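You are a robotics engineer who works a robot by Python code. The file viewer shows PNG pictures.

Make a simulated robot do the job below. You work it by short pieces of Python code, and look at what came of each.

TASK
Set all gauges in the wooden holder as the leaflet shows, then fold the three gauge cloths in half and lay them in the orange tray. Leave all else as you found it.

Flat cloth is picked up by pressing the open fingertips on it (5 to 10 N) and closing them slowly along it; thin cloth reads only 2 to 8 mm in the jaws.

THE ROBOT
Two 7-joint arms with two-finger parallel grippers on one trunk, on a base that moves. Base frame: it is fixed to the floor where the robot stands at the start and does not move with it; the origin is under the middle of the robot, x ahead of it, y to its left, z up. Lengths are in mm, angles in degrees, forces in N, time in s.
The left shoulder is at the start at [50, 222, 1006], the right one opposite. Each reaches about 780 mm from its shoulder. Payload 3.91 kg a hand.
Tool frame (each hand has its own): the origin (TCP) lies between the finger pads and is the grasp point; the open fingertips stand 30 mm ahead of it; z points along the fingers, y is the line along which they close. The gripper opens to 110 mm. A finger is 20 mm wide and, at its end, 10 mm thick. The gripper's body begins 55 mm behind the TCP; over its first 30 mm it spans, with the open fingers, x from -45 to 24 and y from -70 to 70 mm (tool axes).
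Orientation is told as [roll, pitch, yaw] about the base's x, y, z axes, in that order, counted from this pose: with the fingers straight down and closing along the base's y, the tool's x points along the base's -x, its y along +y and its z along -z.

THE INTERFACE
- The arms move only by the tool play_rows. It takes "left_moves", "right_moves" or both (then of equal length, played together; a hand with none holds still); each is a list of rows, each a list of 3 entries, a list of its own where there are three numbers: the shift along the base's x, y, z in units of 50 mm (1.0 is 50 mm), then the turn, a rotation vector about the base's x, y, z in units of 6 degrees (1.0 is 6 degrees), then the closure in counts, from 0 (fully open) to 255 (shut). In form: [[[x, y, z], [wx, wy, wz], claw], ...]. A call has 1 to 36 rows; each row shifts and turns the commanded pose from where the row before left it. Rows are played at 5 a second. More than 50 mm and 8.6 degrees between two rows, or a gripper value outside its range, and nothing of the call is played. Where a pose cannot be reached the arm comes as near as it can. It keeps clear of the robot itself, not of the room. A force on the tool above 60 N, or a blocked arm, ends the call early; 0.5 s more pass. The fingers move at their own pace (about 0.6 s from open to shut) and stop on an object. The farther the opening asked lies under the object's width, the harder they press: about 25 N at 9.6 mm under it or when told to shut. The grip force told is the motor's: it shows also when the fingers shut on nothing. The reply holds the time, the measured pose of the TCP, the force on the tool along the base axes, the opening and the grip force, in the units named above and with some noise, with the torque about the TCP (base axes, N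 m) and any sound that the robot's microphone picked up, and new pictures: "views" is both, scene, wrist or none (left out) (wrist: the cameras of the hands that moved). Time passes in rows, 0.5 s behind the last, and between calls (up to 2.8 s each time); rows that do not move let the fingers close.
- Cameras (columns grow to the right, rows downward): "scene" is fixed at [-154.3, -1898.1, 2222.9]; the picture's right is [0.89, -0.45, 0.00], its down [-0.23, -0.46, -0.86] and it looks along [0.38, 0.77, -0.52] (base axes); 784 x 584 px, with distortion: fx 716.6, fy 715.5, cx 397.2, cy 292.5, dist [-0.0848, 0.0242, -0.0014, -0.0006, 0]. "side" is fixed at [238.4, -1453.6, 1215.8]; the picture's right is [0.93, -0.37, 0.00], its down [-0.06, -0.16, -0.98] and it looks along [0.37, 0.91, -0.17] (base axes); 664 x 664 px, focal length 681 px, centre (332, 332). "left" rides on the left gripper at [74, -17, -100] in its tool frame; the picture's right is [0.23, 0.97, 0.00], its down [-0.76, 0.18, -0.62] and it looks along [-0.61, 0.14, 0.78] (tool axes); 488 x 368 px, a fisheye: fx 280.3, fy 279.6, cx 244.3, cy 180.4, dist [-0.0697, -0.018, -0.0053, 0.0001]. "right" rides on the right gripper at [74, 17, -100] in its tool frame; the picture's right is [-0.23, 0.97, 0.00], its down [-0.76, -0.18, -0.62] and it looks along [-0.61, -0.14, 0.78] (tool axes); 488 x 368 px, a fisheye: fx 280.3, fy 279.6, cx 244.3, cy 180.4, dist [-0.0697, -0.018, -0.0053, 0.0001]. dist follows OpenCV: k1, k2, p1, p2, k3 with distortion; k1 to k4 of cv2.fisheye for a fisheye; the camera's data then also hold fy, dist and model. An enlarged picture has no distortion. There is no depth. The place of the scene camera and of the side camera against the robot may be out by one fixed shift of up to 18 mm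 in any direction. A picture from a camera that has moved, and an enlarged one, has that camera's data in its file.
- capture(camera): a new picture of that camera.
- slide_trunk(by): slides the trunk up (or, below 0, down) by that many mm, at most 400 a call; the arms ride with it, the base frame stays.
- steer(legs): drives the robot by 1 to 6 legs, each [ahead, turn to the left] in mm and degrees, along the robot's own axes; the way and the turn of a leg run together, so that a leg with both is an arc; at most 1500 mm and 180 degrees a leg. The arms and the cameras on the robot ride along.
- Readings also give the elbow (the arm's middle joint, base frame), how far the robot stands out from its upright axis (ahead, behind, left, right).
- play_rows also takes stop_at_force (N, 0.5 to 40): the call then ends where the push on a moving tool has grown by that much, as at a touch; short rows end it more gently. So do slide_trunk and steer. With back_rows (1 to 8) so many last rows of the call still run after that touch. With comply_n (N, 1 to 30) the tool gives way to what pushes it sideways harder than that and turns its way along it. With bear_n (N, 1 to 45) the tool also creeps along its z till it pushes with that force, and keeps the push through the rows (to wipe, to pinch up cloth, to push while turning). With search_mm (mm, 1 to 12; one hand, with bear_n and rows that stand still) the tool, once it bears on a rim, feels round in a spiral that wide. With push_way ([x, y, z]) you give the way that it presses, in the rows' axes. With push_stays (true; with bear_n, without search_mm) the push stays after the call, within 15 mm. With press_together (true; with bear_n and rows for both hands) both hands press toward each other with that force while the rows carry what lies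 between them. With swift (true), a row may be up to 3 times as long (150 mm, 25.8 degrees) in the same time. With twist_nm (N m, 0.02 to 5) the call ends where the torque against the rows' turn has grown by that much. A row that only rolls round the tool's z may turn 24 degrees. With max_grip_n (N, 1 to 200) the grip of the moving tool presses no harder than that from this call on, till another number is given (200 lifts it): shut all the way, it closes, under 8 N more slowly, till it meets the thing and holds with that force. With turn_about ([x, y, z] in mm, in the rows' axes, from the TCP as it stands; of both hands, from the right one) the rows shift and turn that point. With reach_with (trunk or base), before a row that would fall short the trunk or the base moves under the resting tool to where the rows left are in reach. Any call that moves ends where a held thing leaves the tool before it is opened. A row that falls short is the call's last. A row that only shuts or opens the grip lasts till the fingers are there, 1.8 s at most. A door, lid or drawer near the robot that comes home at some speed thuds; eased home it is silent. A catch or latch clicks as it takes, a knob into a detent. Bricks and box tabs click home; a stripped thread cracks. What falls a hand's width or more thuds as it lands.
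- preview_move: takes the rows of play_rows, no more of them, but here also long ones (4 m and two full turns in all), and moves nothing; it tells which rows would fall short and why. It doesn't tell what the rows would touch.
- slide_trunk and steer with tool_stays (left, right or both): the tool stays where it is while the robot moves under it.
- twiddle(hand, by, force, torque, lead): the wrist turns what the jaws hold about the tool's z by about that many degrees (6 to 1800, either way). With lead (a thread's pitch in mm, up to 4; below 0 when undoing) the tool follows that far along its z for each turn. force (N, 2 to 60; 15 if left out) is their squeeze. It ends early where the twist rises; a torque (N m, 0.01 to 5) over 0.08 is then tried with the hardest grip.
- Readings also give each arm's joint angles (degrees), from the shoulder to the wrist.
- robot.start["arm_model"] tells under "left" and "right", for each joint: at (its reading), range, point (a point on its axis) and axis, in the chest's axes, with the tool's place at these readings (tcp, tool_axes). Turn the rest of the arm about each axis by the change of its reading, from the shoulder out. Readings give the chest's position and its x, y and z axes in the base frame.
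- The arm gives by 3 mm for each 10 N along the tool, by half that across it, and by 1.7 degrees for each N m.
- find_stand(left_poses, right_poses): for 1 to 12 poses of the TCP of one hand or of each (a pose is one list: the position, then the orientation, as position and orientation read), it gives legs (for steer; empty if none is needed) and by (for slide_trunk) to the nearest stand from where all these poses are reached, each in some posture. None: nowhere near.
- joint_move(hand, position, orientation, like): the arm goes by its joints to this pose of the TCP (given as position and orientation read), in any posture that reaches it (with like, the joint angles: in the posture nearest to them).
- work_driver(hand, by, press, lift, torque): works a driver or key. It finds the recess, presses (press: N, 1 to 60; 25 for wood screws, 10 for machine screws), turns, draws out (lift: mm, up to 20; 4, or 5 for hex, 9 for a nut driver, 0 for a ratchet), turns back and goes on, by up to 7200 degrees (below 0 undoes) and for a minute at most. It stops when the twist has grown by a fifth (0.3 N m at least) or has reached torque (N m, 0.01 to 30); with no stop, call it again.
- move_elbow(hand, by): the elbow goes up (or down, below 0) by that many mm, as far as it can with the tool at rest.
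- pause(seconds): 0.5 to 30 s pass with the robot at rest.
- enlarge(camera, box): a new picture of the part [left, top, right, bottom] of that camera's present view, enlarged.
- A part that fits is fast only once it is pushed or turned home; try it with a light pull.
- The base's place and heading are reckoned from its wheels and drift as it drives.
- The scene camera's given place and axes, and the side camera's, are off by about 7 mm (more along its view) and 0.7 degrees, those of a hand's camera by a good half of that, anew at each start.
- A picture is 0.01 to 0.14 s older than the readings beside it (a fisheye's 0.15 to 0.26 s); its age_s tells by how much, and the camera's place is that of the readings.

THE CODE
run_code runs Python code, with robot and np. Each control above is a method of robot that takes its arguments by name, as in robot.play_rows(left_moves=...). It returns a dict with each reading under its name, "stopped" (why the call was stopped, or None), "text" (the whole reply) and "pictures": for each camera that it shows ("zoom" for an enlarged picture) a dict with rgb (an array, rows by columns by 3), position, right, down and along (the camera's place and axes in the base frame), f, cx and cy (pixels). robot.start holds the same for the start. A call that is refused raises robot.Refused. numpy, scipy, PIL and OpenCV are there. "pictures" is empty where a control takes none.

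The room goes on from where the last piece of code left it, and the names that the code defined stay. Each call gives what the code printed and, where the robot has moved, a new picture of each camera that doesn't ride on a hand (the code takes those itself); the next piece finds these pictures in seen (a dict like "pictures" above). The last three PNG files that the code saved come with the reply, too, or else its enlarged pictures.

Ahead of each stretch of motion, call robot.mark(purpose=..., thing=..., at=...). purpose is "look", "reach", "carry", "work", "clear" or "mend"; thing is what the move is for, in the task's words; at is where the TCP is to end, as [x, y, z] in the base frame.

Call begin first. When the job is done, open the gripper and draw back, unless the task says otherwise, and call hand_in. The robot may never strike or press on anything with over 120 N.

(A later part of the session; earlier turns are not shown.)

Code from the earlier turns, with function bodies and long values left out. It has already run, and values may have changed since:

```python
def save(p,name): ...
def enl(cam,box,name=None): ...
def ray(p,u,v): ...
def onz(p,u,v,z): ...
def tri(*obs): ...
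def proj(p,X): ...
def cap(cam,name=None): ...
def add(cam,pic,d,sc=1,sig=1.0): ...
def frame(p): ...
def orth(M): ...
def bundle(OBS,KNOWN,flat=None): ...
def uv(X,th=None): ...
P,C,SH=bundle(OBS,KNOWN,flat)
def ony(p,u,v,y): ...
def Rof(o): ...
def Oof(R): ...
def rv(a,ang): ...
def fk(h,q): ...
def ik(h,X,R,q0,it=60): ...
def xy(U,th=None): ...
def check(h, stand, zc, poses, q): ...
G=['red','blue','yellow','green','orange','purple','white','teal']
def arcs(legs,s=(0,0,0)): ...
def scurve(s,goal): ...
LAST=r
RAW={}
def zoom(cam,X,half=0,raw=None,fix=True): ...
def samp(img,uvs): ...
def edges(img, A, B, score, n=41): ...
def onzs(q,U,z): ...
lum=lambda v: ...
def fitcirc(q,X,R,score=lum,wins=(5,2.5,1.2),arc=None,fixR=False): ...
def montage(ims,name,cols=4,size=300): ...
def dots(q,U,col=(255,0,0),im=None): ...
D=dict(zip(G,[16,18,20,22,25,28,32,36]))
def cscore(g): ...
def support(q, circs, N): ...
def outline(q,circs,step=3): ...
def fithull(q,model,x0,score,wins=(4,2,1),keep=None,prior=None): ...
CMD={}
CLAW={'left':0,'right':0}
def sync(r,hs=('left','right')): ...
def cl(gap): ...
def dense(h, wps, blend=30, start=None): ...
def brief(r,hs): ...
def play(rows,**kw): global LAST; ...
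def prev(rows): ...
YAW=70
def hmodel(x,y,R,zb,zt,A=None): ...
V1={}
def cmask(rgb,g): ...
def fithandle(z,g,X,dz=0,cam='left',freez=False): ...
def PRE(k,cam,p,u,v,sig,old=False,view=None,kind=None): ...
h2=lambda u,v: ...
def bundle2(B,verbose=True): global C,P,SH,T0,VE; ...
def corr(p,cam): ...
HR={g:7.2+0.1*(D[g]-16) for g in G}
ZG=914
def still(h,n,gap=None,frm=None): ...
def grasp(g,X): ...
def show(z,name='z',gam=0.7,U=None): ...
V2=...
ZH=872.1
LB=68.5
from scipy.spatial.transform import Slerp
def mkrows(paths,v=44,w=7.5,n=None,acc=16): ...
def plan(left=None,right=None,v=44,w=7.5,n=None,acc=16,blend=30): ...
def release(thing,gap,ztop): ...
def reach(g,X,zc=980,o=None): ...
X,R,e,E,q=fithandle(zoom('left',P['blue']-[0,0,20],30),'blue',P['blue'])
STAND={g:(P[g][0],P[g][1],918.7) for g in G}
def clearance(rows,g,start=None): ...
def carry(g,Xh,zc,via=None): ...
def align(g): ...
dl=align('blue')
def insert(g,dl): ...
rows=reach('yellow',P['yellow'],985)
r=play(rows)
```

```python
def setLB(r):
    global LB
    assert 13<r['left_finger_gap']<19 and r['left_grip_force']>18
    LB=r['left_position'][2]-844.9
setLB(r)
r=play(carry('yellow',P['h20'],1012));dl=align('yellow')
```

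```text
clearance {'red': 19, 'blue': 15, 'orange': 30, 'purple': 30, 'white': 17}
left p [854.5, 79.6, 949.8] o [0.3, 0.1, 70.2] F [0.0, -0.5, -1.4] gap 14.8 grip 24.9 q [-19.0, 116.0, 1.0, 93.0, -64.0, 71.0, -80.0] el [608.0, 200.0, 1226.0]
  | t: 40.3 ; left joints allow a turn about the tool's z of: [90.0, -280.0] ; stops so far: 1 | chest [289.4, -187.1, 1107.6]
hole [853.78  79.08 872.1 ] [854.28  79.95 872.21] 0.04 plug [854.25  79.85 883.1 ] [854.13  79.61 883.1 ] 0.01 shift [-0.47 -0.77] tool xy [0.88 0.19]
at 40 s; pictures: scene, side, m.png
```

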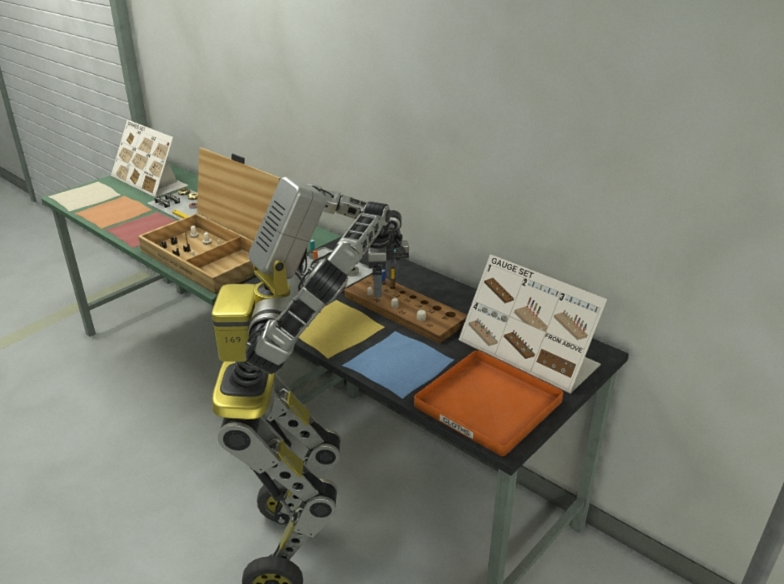

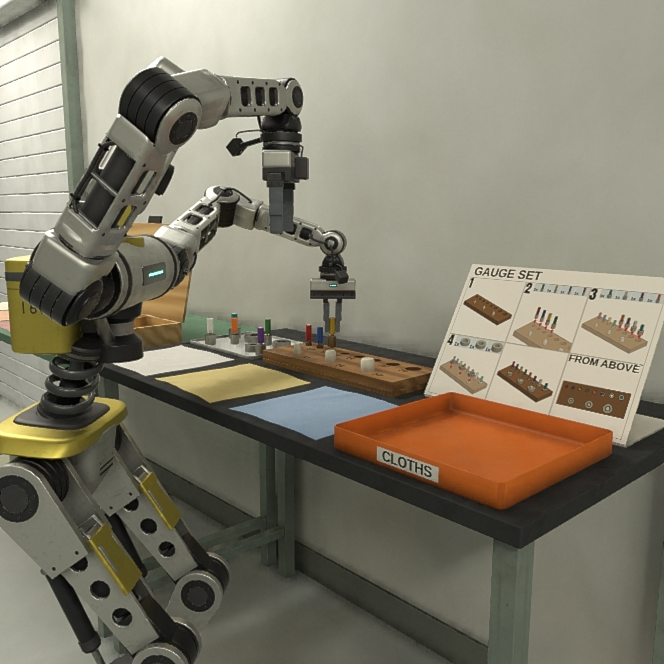

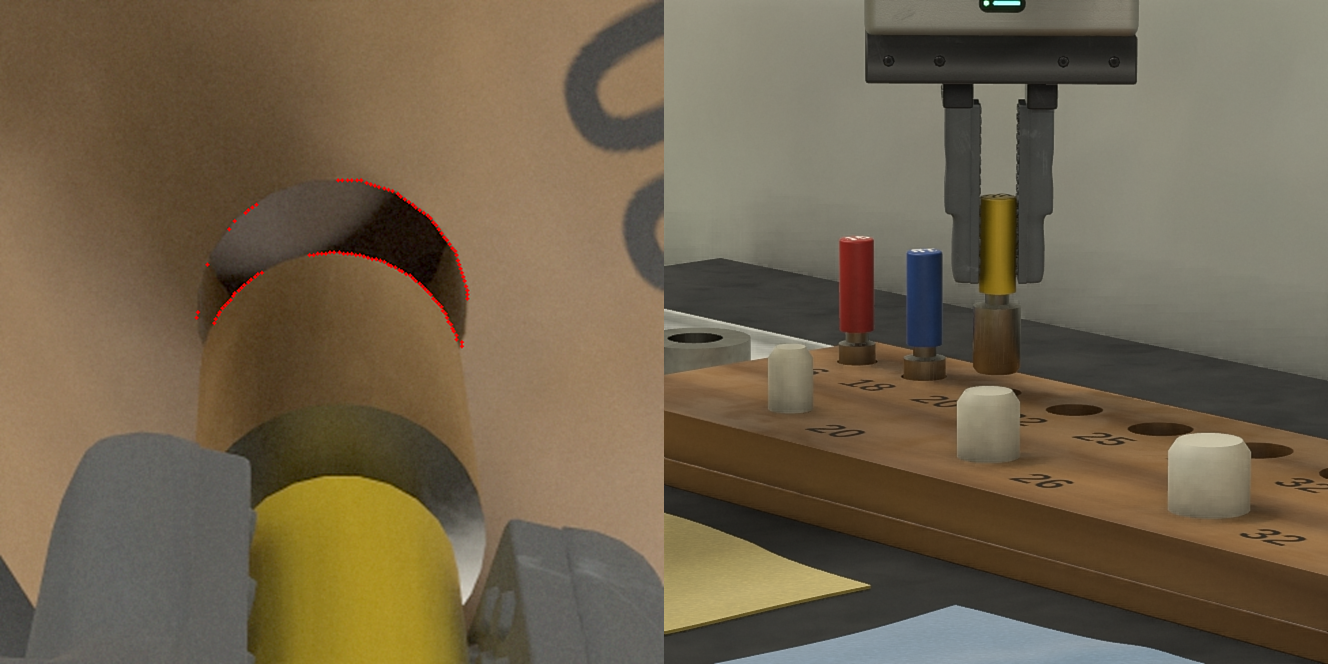

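```python
assert insert('yellow',dl*0.8)
release('yellow gauge 20',36,966)
rows=reach('green',P['green'],985);assert 'every row' in prev(rows)['text']
r=play(rows);setLB(r);RAW['left']=cap('left','l3')
V3={'rL':zoom('left',P['rL'],40)}
r=play(carry('green',P['h22'],1012));dl=align('green')
```

```text
left p [854.0, 78.6, 921.2] o [0.2, 0.1, 70.2] F [1.0, -0.6, 0.0] gap 14.8 grip 24.6 q [-23.0, 115.0, 2.0, 93.0, -66.0, 67.0, -79.0] el [615.0, 199.0, 1217.0]
  | t: 42.6 ; left joints allow a turn about the tool's z of: [90.0, -280.0] ; stops so far: 1 ; stopped in row 7 (left hand): the force on the tool changed by as much as was asked; the commanded pose now lies on the row's line, as far along as the tool got | chest [289.3, -187.1, 1107.5]
left p [854.0, 78.6, 965.6] o [0.2, 0.1, 70.2] F [1.0, 0.2, -1.5] gap 35.9 grip 0.1 q [-17.0, 117.0, 1.0, 93.0, -64.0, 73.0, -80.0] el [604.0, 200.0, 1231.0]
  | t: 44.3 ; left joints allow a turn about the tool's z of: [90.0, -270.0] ; stops so far: 1 | chest [289.4, -187.1, 1107.6]
17 rows: every row is in reach
left p [765.4, 342.9, 913.3] o [-0.1, 0.1, 70.1] F [0.5, 0.4, -0.3] gap 15.4 grip 25.8 q [33.0, 116.0, -67.0, 76.0, -59.0, 67.0, -124.0] el [508.0, 261.0, 1206.0]
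  | t: 48.2 ; left joints allow a turn about the tool's z of: [50.0, -360.0] ; stops so far: 1 | chest [289.4, -187.1, 1107.7]
clearance {'red': 17, 'blue': 17, 'yellow': 14}
left p [773.0, 320.6, 1006.0] o [0.0, 0.1, 70.0] F [1.1, 0.0, -0.3] gap 4.8 grip 0.1 q [30.0, 122.0, -53.0, 77.0, -59.0, 80.0, -121.0] el [496.0, 250.0, 1238.0]
  | t: 49.5 ; left joints allow a turn about the tool's z of: [50.0, -340.0] ; stops so far: 1 ; stopped in row 5 (left hand): the held thing left the tool; the commanded pose is now the measured one | chest [289.4, -187.3, 1107.7]
Traceback (most recent call last):
  File "code28", line 6, in <module>
    r=play(carry('green',P['h22'],1012));dl=align('green')
                                            ~~~~~^^^^^^^^^
  File "code25", line 22, in align
    z=zoom('left',Xh+[0,0,5],d/2+14);q=corr(z,'left');ca=np.degrees(np.arctan2(*(q['position']-Xh)[1::-1]))
  File "code13", line 9, in zoom
    return robot.enlarge(camera=cam,box=b)['pictures']['zoom']
           ~~~~~~~~~~~~~^^^^^^^^^^^^^^^^^^
Refused: -63 is not a number from 0 to 368
at 50 s; pictures: scene, side, l3.png
```

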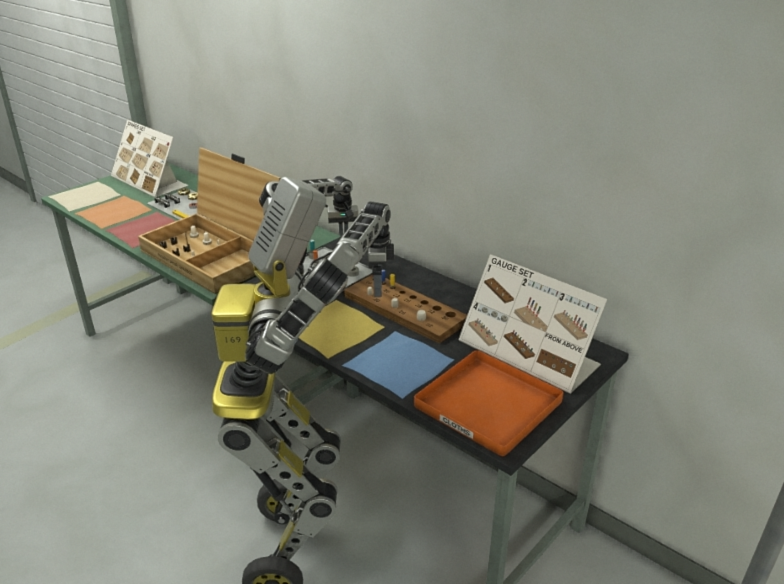

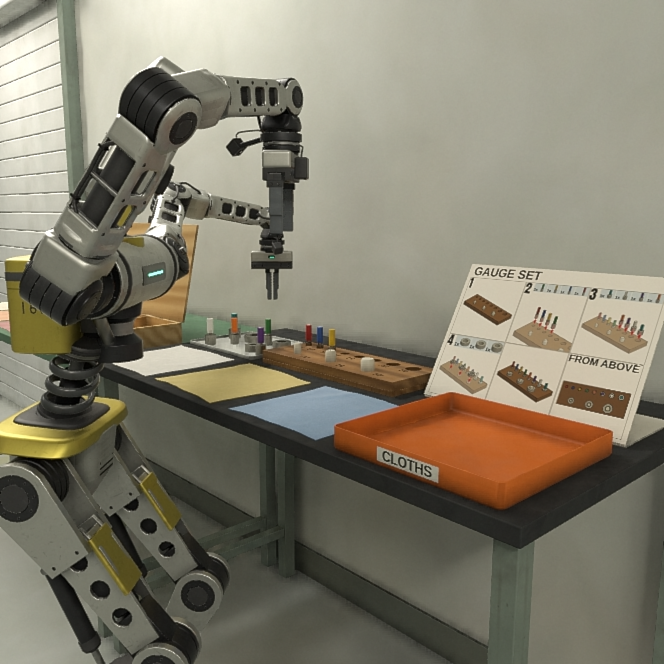

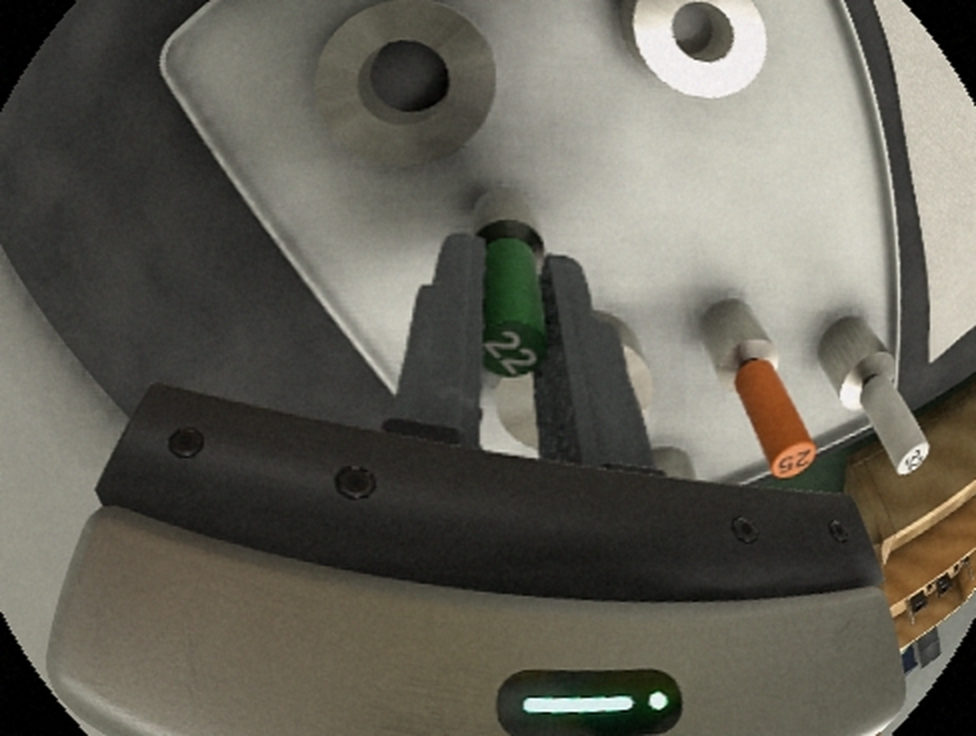

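```python
print(r['text'])
RAW['left']=cap('left','l5')
z=zoom('left',P['green']-[0,0,30],35);show(z,'z')
X,R,e,E,q=fithandle(z,'green',P['green']);print(X,P['green'],R,e)
enl('side',[235,295,295,355],'s_g');
```

```text
t: 49.5
left_position: [773.0, 320.6, 1006.0]
left_orientation: [0.0, 0.1, 70.0]
left_ft_force: [1.1, 0.0, -0.3]
left_ft_torque: [0.02, 0.24, -0.1]
left_finger_gap: 4.8
left_grip_force: 0.1
left_joint angles: [29.7, 121.7, -52.8, 77.1, -58.8, 79.7, -120.8]
left_elbow: [496.0, 250.0, 1238.0]
right_position: [592.3, -345.0, 1210.2]
right_orientation: [0.0, 0.0, -26.5]
right_ft_force: [0.1, -0.1, 1.3]
right_ft_torque: [-0.1, 0.09, -0.01]
right_finger_gap: 110.0
right_grip_force: 0.0
right_joint angles: [145.2, 11.7, -103.8, 82.7, -36.8, 97.3, -112.3]
right_elbow: [371.0, -522.0, 1348.0]
left joints allow a turn about the tool's z of: [50.0, -340.0]
trunk travel left (down, up): [-350.0, 133.0]
robot x, y, heading: [288.5, -191.1, -26.6]
stands out: [390.0, 290.0, 720.0, 330.0]
chest position: [289.4, -187.3, 1107.7]
chest axes: [[0.8949, -0.4463, -0.0002], [0.4463, 0.8949, 0.0002], [0.0001, -0.0002, 1.0]]
stops so far: 1
stopped in row 5 (left hand): the held thing left the tool; the commanded pose is now the measured one
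[766.07 341.95 898.7 ] [765.4  342.06 918.6 ] 7.8342878145698736 0.07112211169235899
at 50 s; pictures: l5.png, z.png, s_g.png
```

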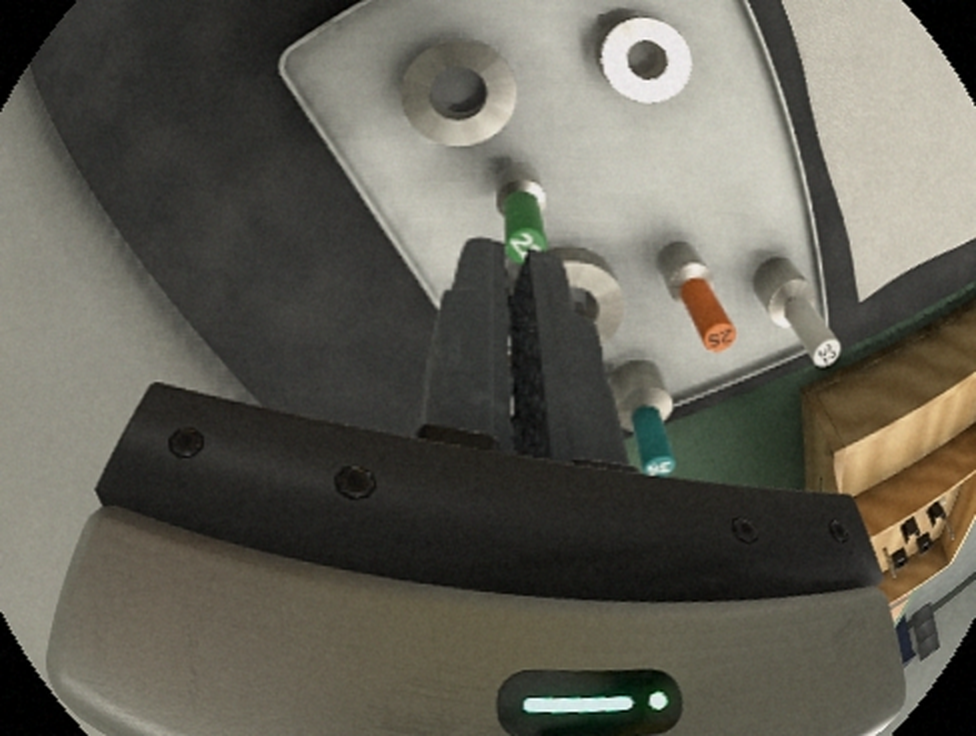

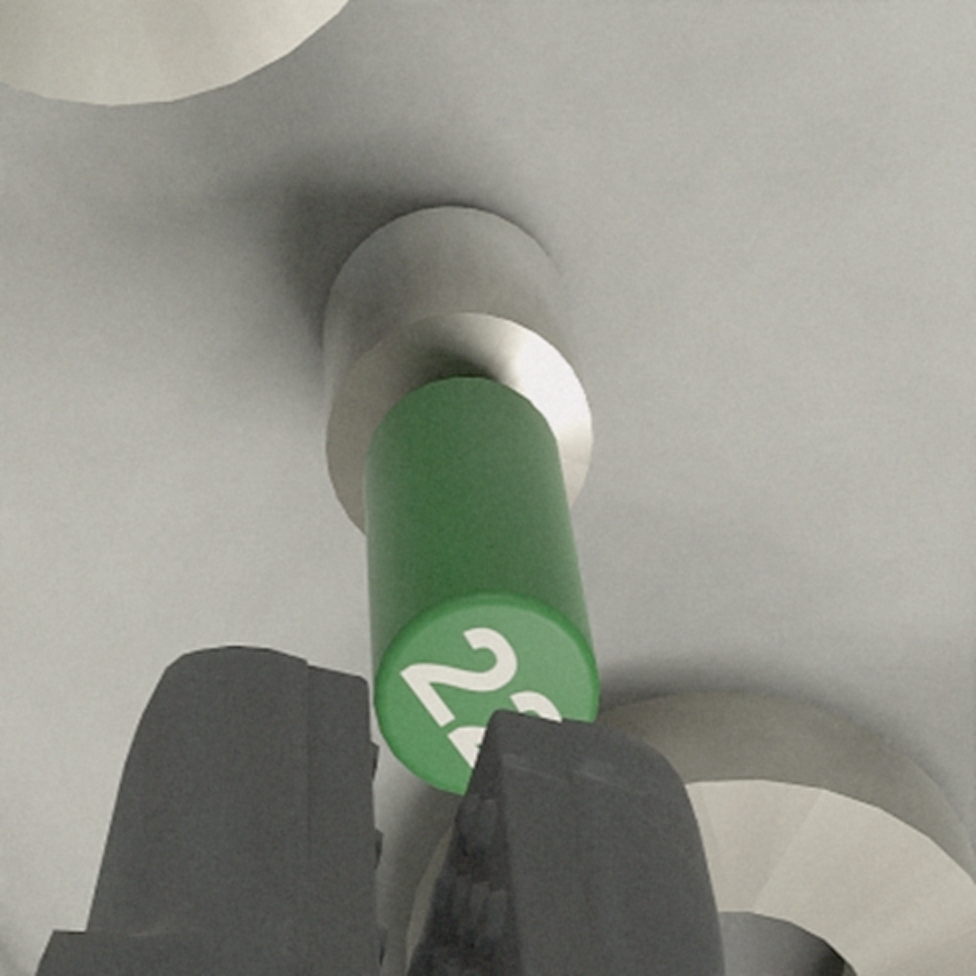

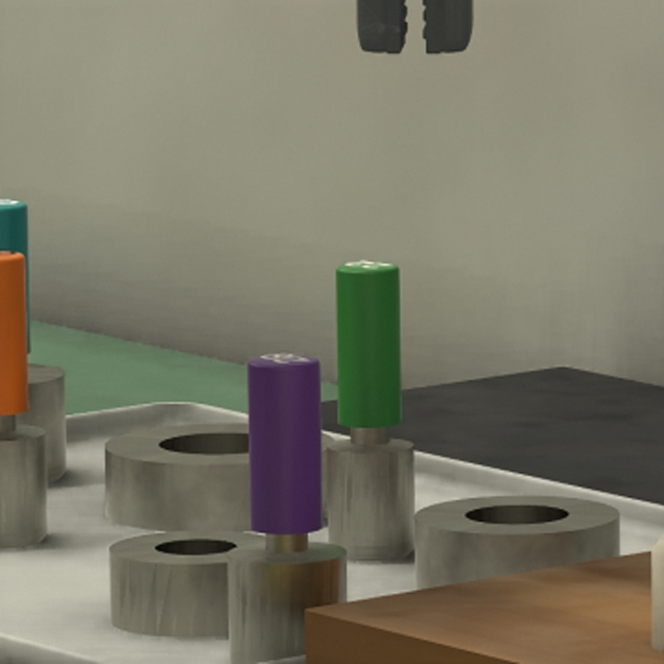

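```python
X=np.array([765.7,342.0]);g='green'
robot.mark(purpose='mend',thing='green gauge 22',at=[765.7,342.0,910])
rows=plan(left=[dict(p=[X[0],X[1],975],b=18,gap=41,o=[0,0,YAW]),dict(p=[X[0],X[1],945],gap=41,b=0),dict(p=[X[0],X[1],910.5],gap=31)],v=30)
rows['left']+=[[[0,0,0],[0,0,0],cl(x)] for x in(25,18,11,4,0,0)]
r=play(rows);setLB(r)
robot.mark(purpose='carry',thing='green gauge 22',at=[float(P['h22'][0]),float(P['h22'][1]),918.5])
r=play(plan(left=[dict(p=[X[0],X[1],925])],v=4))
RAW['left']=cap('left','l5');enl('side',[235,295,295,355],'s_g');
```

```text
left p [765.7, 342.2, 910.0] o [-0.1, -0.2, 70.2] F [0.0, -0.7, 0.3] gap 15.4 grip 25.1 q [33.0, 115.0, -67.0, 77.0, -60.0, 66.0, -124.0] el [509.0, 261.0, 1205.0]
  | t: 52.3 ; left joints allow a turn about the tool's z of: [50.0, -360.0] ; stops so far: 1 | chest [289.4, -187.1, 1107.7]
left p [765.9, 341.9, 924.8] o [-0.1, -0.2, 70.2] F [0.2, 0.1, -1.3] gap 15.4 grip 25.1 q [33.0, 117.0, -66.0, 77.0, -60.0, 68.0, -124.0] el [505.0, 260.0, 1211.0]
  | t: 53.4 ; left joints allow a turn about the tool's z of: [50.0, -360.0] ; stops so far: 1 | chest [289.4, -187.1, 1107.7]
at 53 s; pictures: scene, side, l5.png, s_g.png
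```

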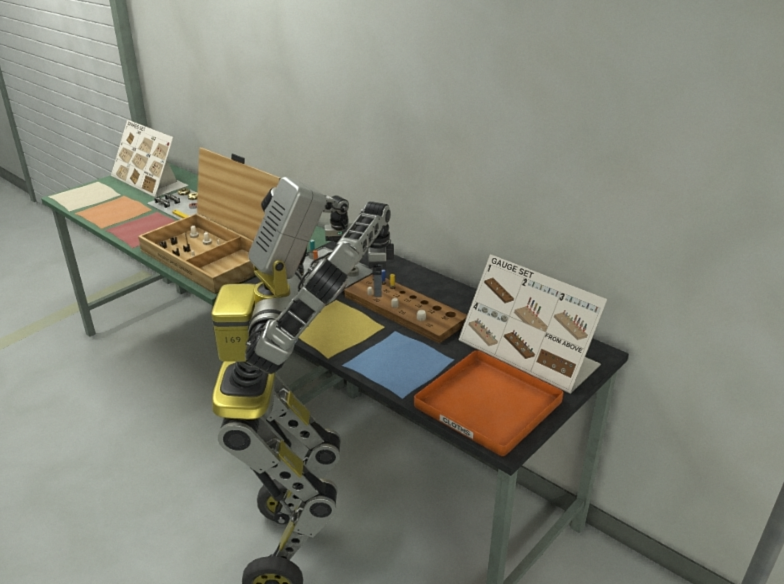

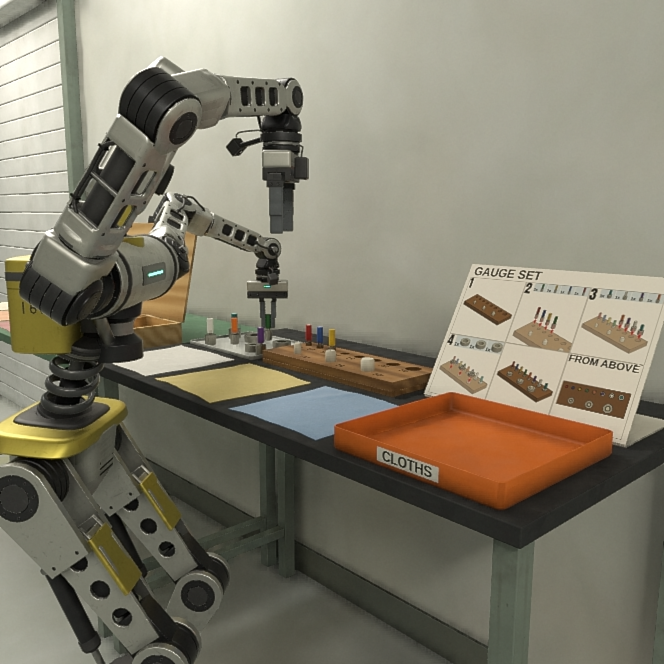

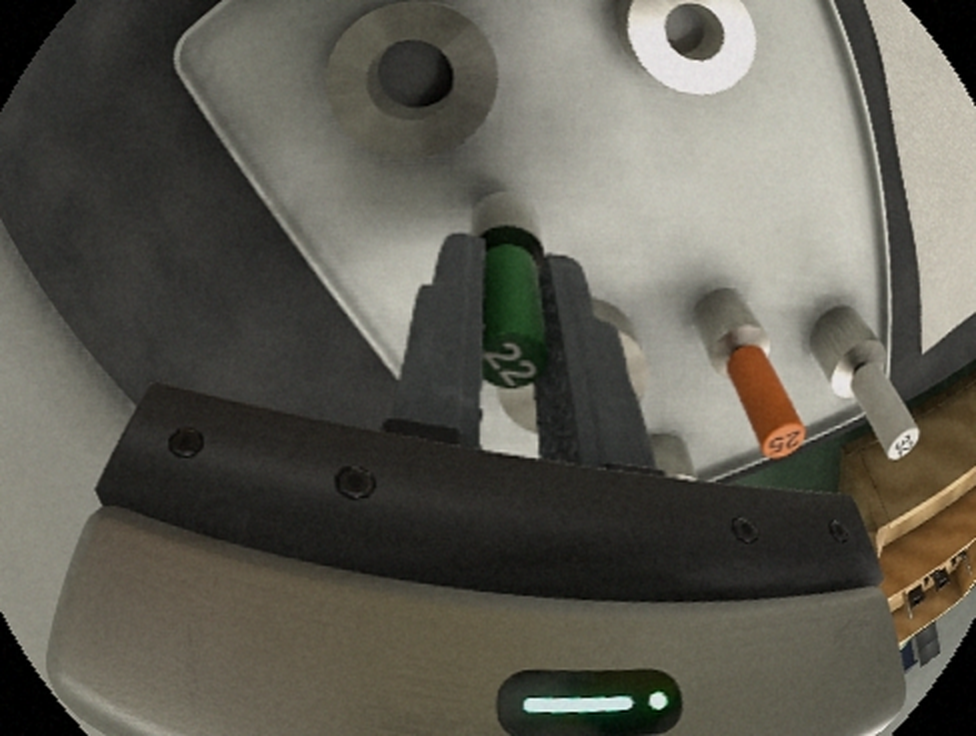

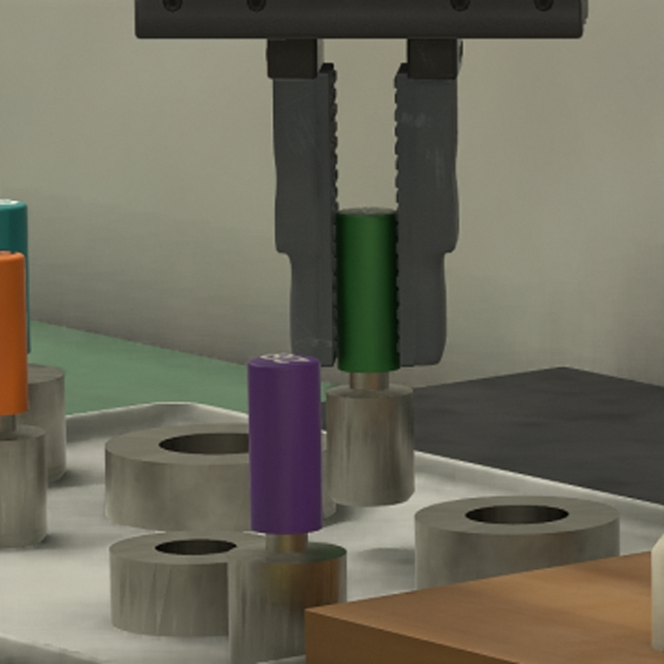

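```python
V4={'rM':zoom('left',P['rM'],36),'rS':robot.enlarge(camera='left',box=[305,0,385,60])['pictures']['zoom'],'white':zoom('left',P['white']-[0,0,25],28),'orange':zoom('left',P['orange']-[0,0,25],28)}
ims=[]
for g in ['white','orange']:
    X,R,e,E,q=fithandle(V4[g],g,P[g]);print(g,X,P[g],R,e);ims.append(dots(q,E))
RID={'rS':20,'rM':26,'rL':32};ROD={'rS':44,'rM':53,'rL':62}
for k,V in(('rM',V4),('rS',V4),('rM',V2),('rS',V2),('rL',V2),('rL',V1)):
    q=corr(V[k],'left');X,Ri,e,U=fitcirc(q,[*P[k][:2],862.5],RID[k]/2,score=None,wins=(2.5,1.2,.8));Y,Ro,e2,U2=fitcirc(q,X,ROD[k]/2,score=None,wins=(3,1.5,.8))
    print(k,X,2*Ri,e,Y,2*Ro,e2);ims.append(dots(q,np.vstack([U,U2])))
montage(ims,'m2',4,320)
def carry(g,Xh,zb,via=None,v=44):
    p=CMD['left'][0];zh=ZH+LB+11;zc=zb+LB
    robot.mark(purpose='carry',thing=f'{g} gauge {D[g]}',at=[float(Xh[0]),float(Xh[1]),float(853+LB)])
    w=[dict(p=[p[0],p[1],zc],b=min(45,zc-p[2]-25))]+[dict(p=[*v_,zc],b=80) for v_ in via or []]+[dict(p=[Xh[0],Xh[1],zc],b=max(0,min(40,zc-zh))),dict(p=[Xh[0],Xh[1],zh],o=[0,0,YAW])]
    rows=plan(left=w,v=v,acc=12);c=clearance(rows,g);assert c>10,c
    return rows
r=play(carry('green',P['h22'],944));assert not r['stopped'];dl=align('green')
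```

```text
white [613.79 410.96 898.7 ] [617.07 408.93 918.57] 9.054382456249813 0.04418536776675096
orange [680.32 395.69 898.7 ] [682.43 393.24 918.59] 8.292366702309083 0.05164174260854447
rM [788.78 289.61 862.5 ] 26.126789037752857 0.031614450738176814 [788.78 289.6  862.5 ] 51.58004234912026 0.038705474051862865
rS [702.33 277.88 862.5 ] 20.035149130865747 0.022403474237778553 [702.34 277.89 862.5 ] 42.431097878070474 0.02540993079535525
rM [788.47 289.45 862.5 ] 25.614217764643257 0.043621536857598286 [788.53 289.4  862.5 ] 50.847057429398035 0.03289010136312598
rS [703.37 277.85 862.5 ] 19.7457142869061 0.021784719055358615 [703.38 277.86 862.5 ] 41.805884115483934 0.03295110471316676
rL [745.74 410.82 862.5 ] 31.751238662188246 0.04055912025105268 [745.77 410.82 862.5 ] 59.87107512971486 0.04904350239479349
rL [746.64 411.29 862.5 ] 31.832849263765013 0.04234588433114794 [746.65 411.14 862.5 ] 59.840398731050236 0.03973406490125697
clearance {'red': 18, 'blue': 18, 'yellow': 16}
left p [870.4, 35.9, 947.5] o [-0.1, -0.1, 70.1] F [0.4, 0.2, -1.0] gap 15.4 grip 25.2 q [-30.0, 124.0, 8.0, 91.0, -59.0, 66.0, -78.0] el [634.0, 164.0, 1244.0]
  | t: 57.0 ; left joints allow a turn about the tool's z of: [100.0, -270.0] ; stops so far: 1 | chest [289.5, -187.0, 1107.6]
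hole [870.62  35.   872.1 ] [871.21  35.53 872.2 ] 0.03 plug [870.6   35.47 883.7 ] [870.54  35.97 883.7 ] 0.02 shift [ 0.03 -0.47] tool xy [ 0.44 -0.19]
at 57 s; pictures: scene, side, m2.png, m.png
```

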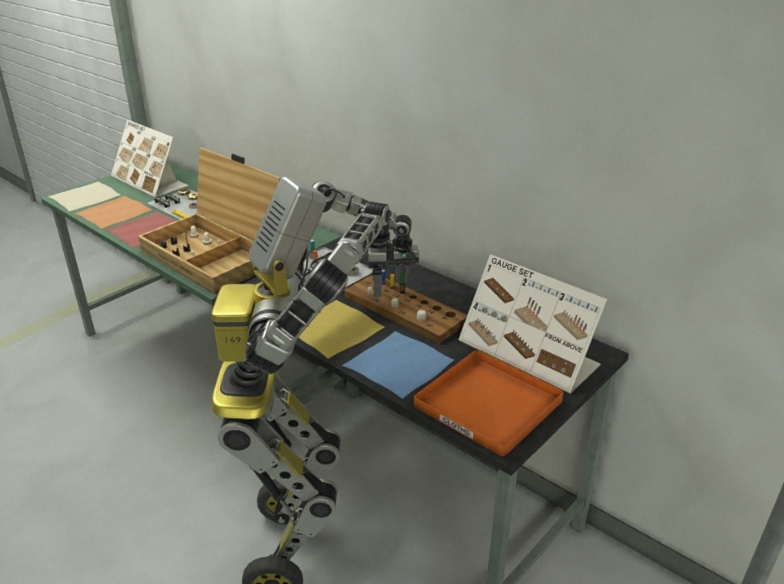

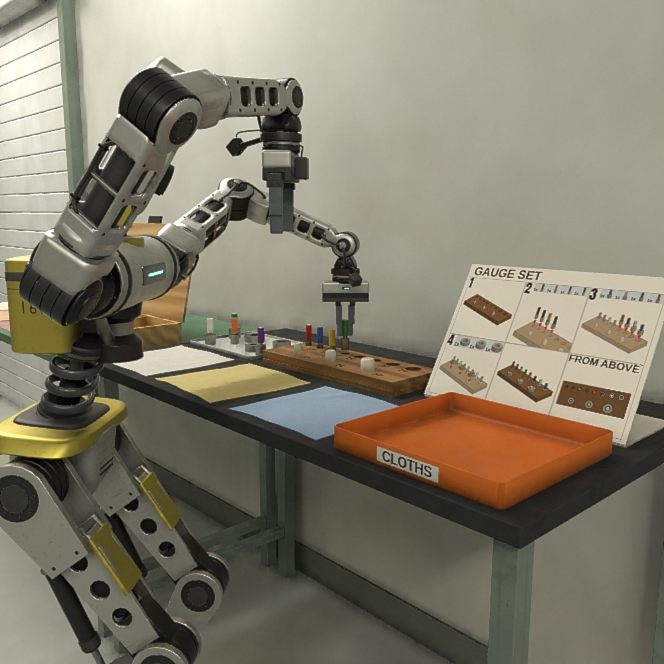

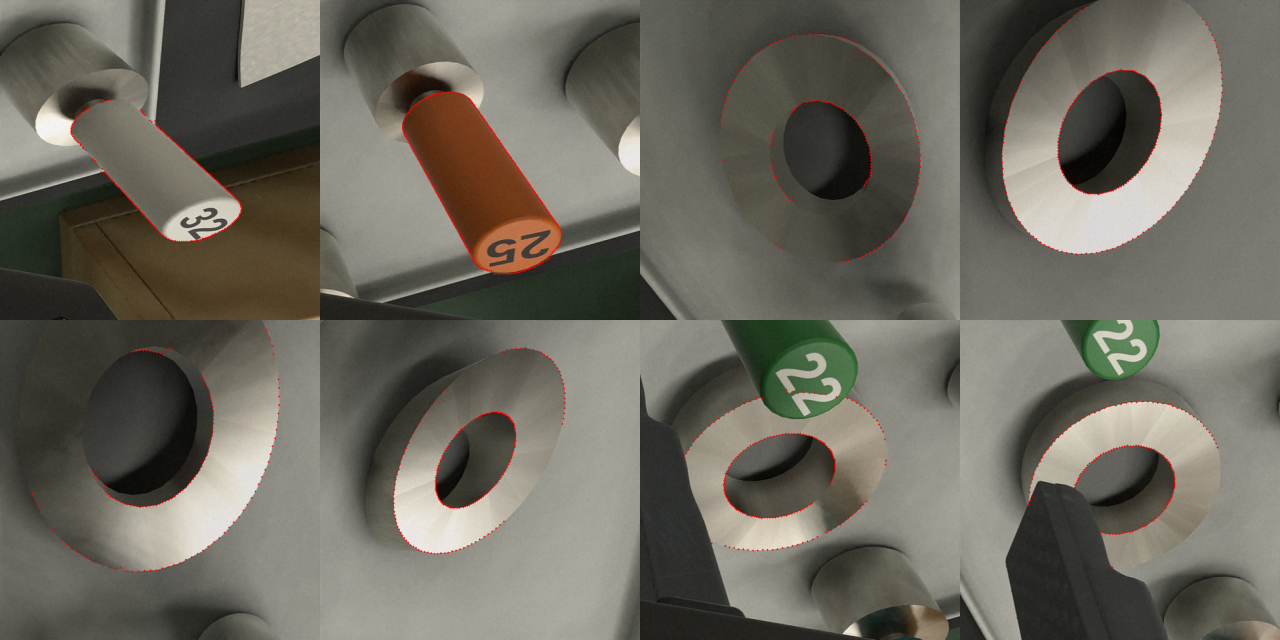

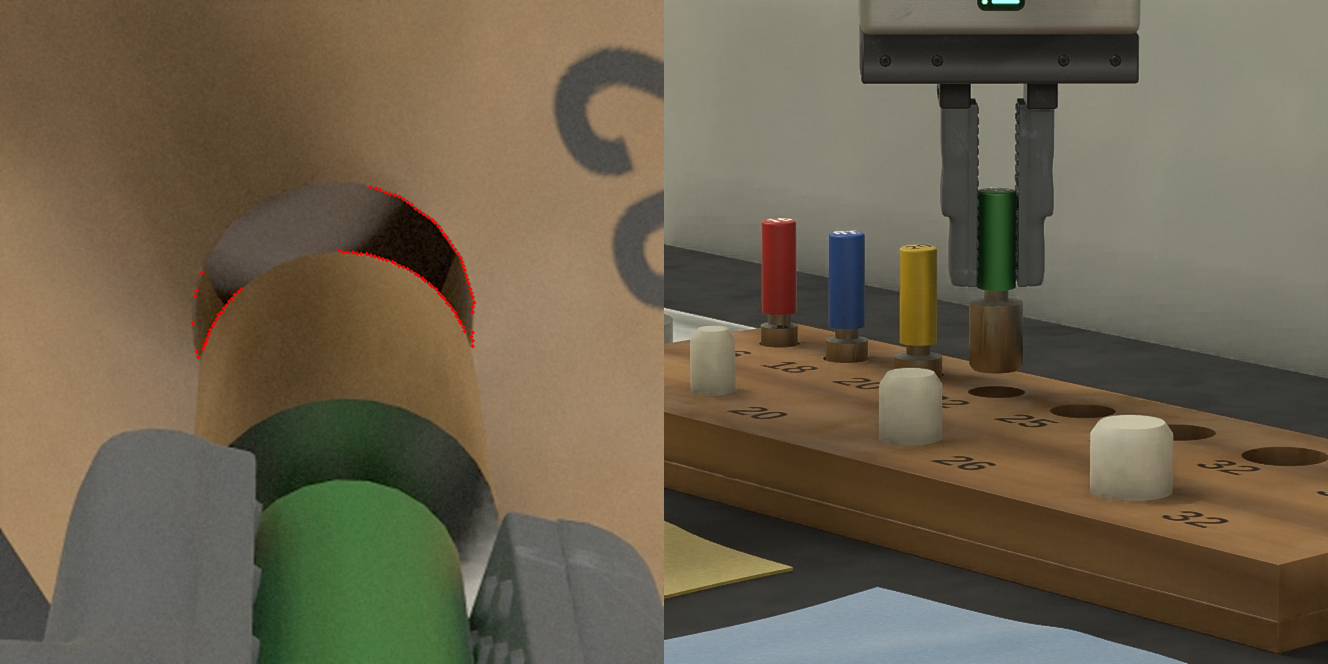

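```python
ZG=911
def insert(g,dl):
    p=CMD['left'][0]+[dl[0],dl[1],0];zs=853+LB
    rows=plan(left=[dict(p=[p[0],p[1],p[2]-4],b=1),dict(p=[p[0],p[1],zs-2.8])],v=5,acc=50)
    r=play(rows,stop_at_force=6);ok=r['left_position'][2]<zs+1.5
    if ok: STAND[g]=(P['h%d'%D[g]][0],P['h%d'%D[g]][1],926.3)
    return ok
def reach(g,X,zc=985,o=None):
    robot.mark(purpose='reach',thing=f'{g} gauge {D[g]}',at=[float(X[0]),float(X[1]),ZG]);p=CMD['left'][0]
    d=np.array(X[:2])-p[:2];mid=p[:2]+d*0.4
    rows=plan(left=[dict(p=[*mid,zc],b=100),dict(p=[X[0],X[1],zc],b=zc-954,o=o or [0,0,YAW],gap=2*HR[g]+26),dict(p=[X[0],X[1],945],gap=2*HR[g]+26,b=0),dict(p=[X[0],X[1],ZG],gap=2*HR[g]+16)])
    rows['left']+=[[[0,0,0],[0,0,0],cl(x)] for x in(2*HR[g]+10,2*HR[g]+3,2*HR[g]-4,2*HR[g]-11,0,0)]
    return rows
def carry(g,Xh,zb,via=None,v=44):
    p=CMD['left'][0];zh=ZH+LB+11;zc=zb+LB
    robot.mark(purpose='carry',thing=f'{g} gauge {D[g]}',at=[float(Xh[0]),float(Xh[1]),float(853+LB)])
    w=[dict(p=[p[0],p[1],zc],b=min(45,zc-p[2]-25))]+[dict(p=[*v_,zc],b=80) for v_ in via or []]+[dict(p=[Xh[0],Xh[1],zc],b=max(0,min(40,zc-zh))),dict(p=[Xh[0],Xh[1],zh],o=[0,0,YAW])]
    rows=plan(left=w,v=v,acc=12);c=clearance(rows,g);assert c>10,c
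    rows['left']+=still('left',1)
    return rows
assert insert('green',dl*0.5)
release('green gauge 22',36,966)
rows=reach('orange',P['orange']);assert 'every row' in prev(rows)['text']
r=play(rows);setLB(r);RAW['left']=cap('left','l3')
for g in ['teal','white']:
    try:
        X,R,e,E,q=fithandle(zoom('left',P[g]-[0,0,25],28),g,P[g]);print(g,X,P[g],R,e)
    except Exception as ex: print(g,ex)
```

```text
left p [871.2, 35.8, 918.1] o [-0.1, -0.2, 70.1] F [-1.0, -0.2, 4.4] gap 15.4 grip 25.0 q [-35.0, 124.0, 9.0, 91.0, -60.0, 62.0, -77.0] el [643.0, 160.0, 1233.0]
  | t: 58.7 ; left joints allow a turn about the tool's z of: [100.0, -270.0] ; stops so far: 1 | chest [288.8, -187.1, 1107.7]
left p [870.7, 35.1, 966.0] o [-0.1, -0.2, 70.1] F [-0.1, 0.0, -0.1] gap 36.5 grip 0.1 q [-28.0, 124.0, 8.0, 90.0, -58.0, 69.0, -78.0] el [629.0, 164.0, 1249.0]
  | t: 60.9 ; left joints allow a turn about the tool's z of: [100.0, -270.0] ; stops so far: 1 | chest [289.3, -187.1, 1107.6]
21 rows: every row is in reach
left p [682.1, 393.8, 910.8] o [0.0, 0.2, 70.1] F [0.2, 1.3, -0.7] gap 16.0 grip 25.4 q [46.0, 125.0, -85.0, 80.0, -58.0, 65.0, -135.0] el [450.0, 267.0, 1215.0]
  | t: 65.6 ; left joints allow a turn about the tool's z of: [40.0, -360.0] ; stops so far: 1 | chest [289.4, -187.1, 1107.2]
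teal attempt to get argmax of an empty sequence
white [616.31 407.96 898.7 ] [617.07 408.93 918.57] 8.774411169929392 0.04720358797795925
at 66 s; pictures: scene, side, l3.png
```

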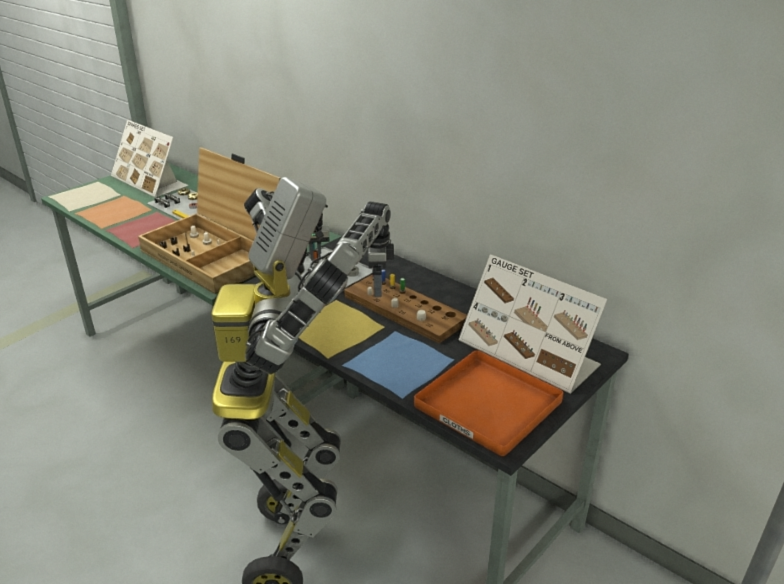

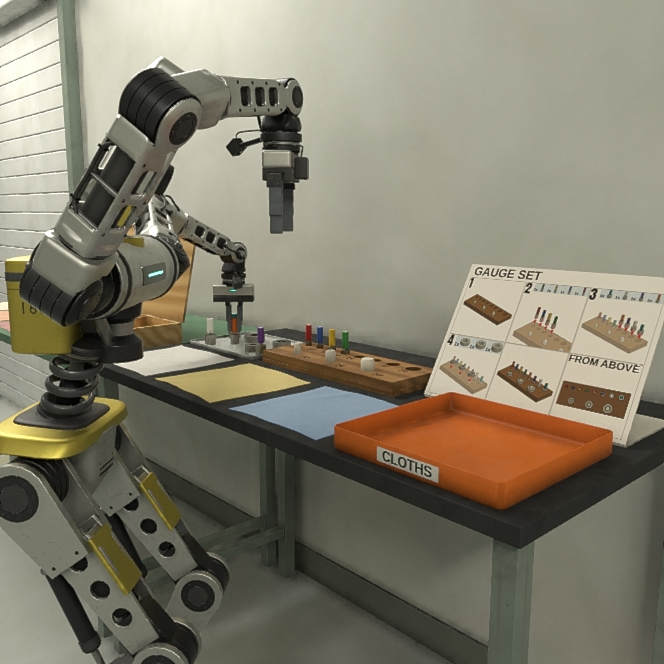

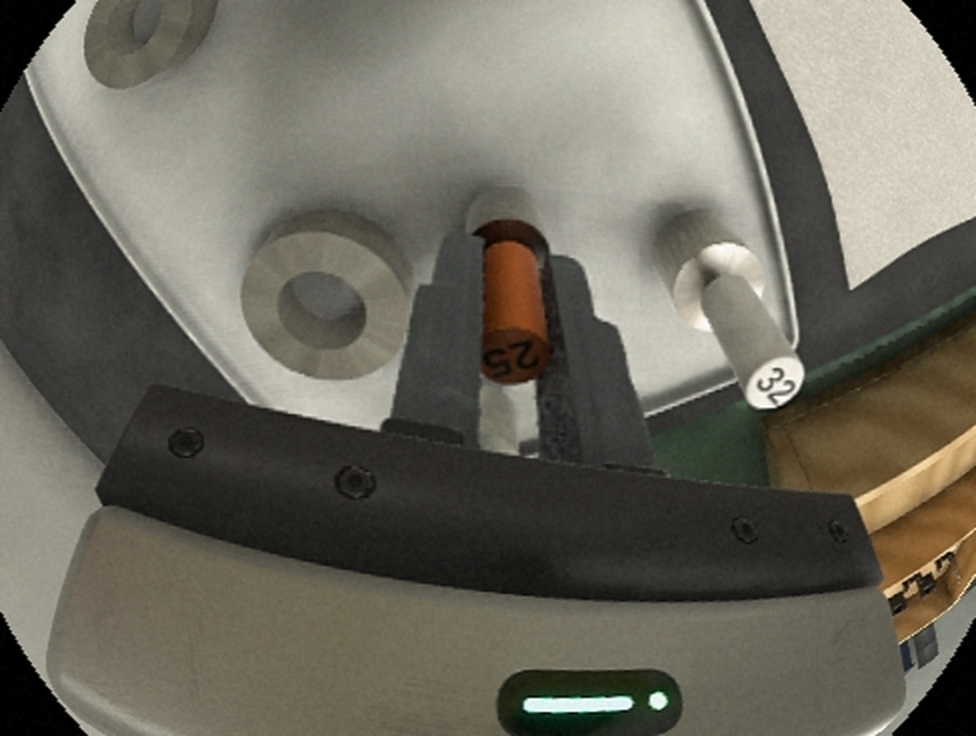

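```python
P['white'][:2]=[616.5,408.0]
q=corr(zoom('left',P['rL'],42),'left');X,Ri,e,U=fitcirc(q,[*P['rL'][:2],862.5],16,score=None,wins=(2.5,1.2,.8));print('rL',X,2*Ri,e);RL5=X
rows=carry('orange',P['h25'],944);assert 'every row' in prev(rows)['text']
r=play(rows);assert not r['stopped'];dl=align('orange')
```

```text
rL [745.18 410.62 862.5 ] 31.75970432869015 0.04111305919660069
clearance {'red': 18, 'blue': 18, 'yellow': 18, 'green': 16, 'white': 39}
20 rows: every row is in reach
left p [888.5, -11.0, 949.0] o [0.1, 0.2, 70.0] F [-0.3, 0.7, -2.2] gap 16.0 grip 25.2 q [-39.0, 133.0, 12.0, 86.0, -50.0, 64.0, -78.0] el [658.0, 117.0, 1257.0]
  | t: 69.8 ; left joints allow a turn about the tool's z of: [100.0, -260.0] ; stops so far: 1 | chest [289.5, -187.1, 1107.8]
hole [888.54 -12.02 872.1 ] [889.   -11.25 872.19] 0.04 plug [888.12 -11.65 884.4 ] [888.32 -11.17 884.4 ] 0.02 shift [ 0.42 -0.37] tool xy [ 0.21 -0.52]
at 70 s; pictures: scene, side, m.png
```

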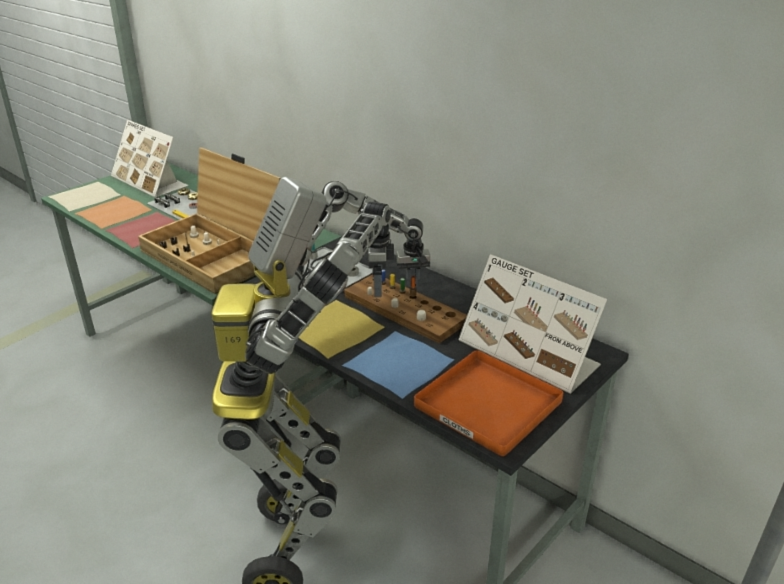

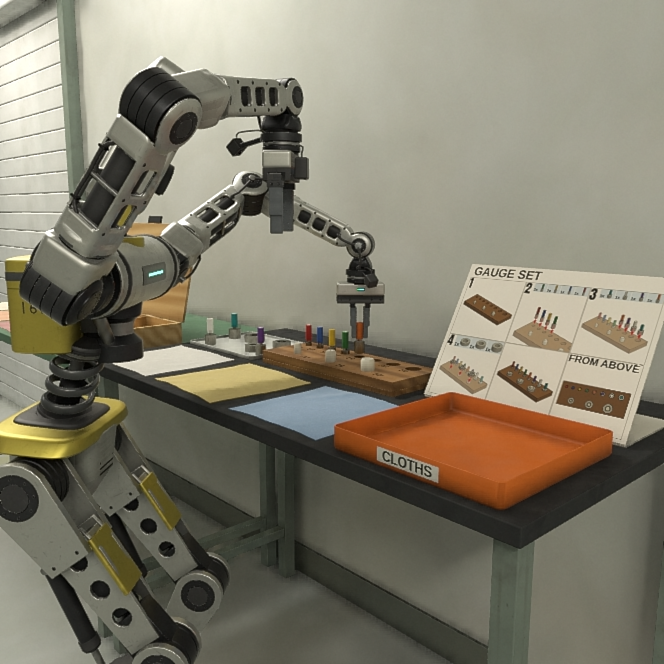

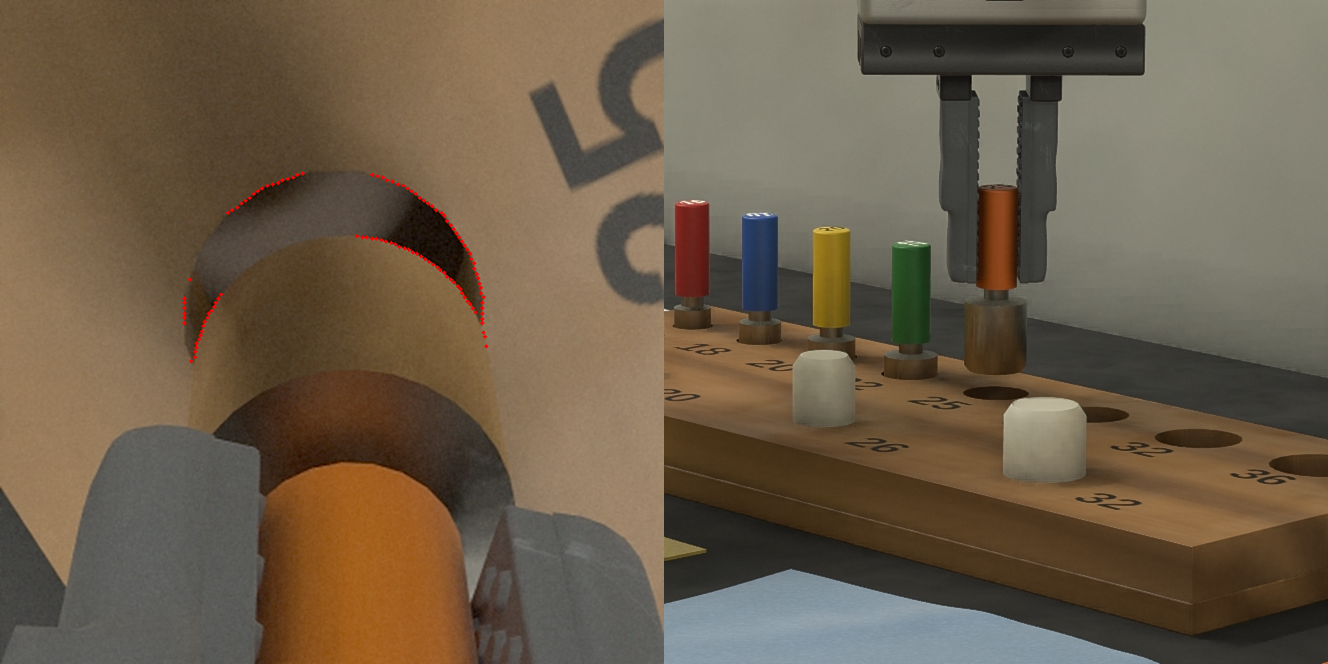

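```python
assert insert('orange',dl*0.8)
release('orange gauge 25',37,966)
print(P['purple'])
rows=reach('purple',P['purple']);assert 'every row' in prev(rows)['text']
r=play(rows);setLB(r);RAW['left']=cap('left','l3')
rows=carry('purple',P['h28']+[-.4,-.6,0],944);prev(rows);
```

```text
left p [888.9, -11.6, 931.0] o [0.0, 0.2, 70.0] F [0.6, 0.2, 0.1] gap 15.8 grip 24.7 q [-41.0, 133.0, 12.0, 86.0, -51.0, 61.0, -78.0] el [664.0, 115.0, 1250.0]
  | t: 71.5 ; left joints allow a turn about the tool's z of: [100.0, -260.0] ; stops so far: 1 ; stopped in row 6 (left hand): the force on the tool changed by as much as was asked; the commanded pose now lies on the row's line, as far along as the tool got | chest [289.3, -187.1, 1107.8]
Traceback (most recent call last):
  File "code34", line 1, in <module>
    assert insert('orange',dl*0.8)
           ~~~~~~^^^^^^^^^^^^^^^^^
AssertionError
at 71 s; pictures: scene, side
```

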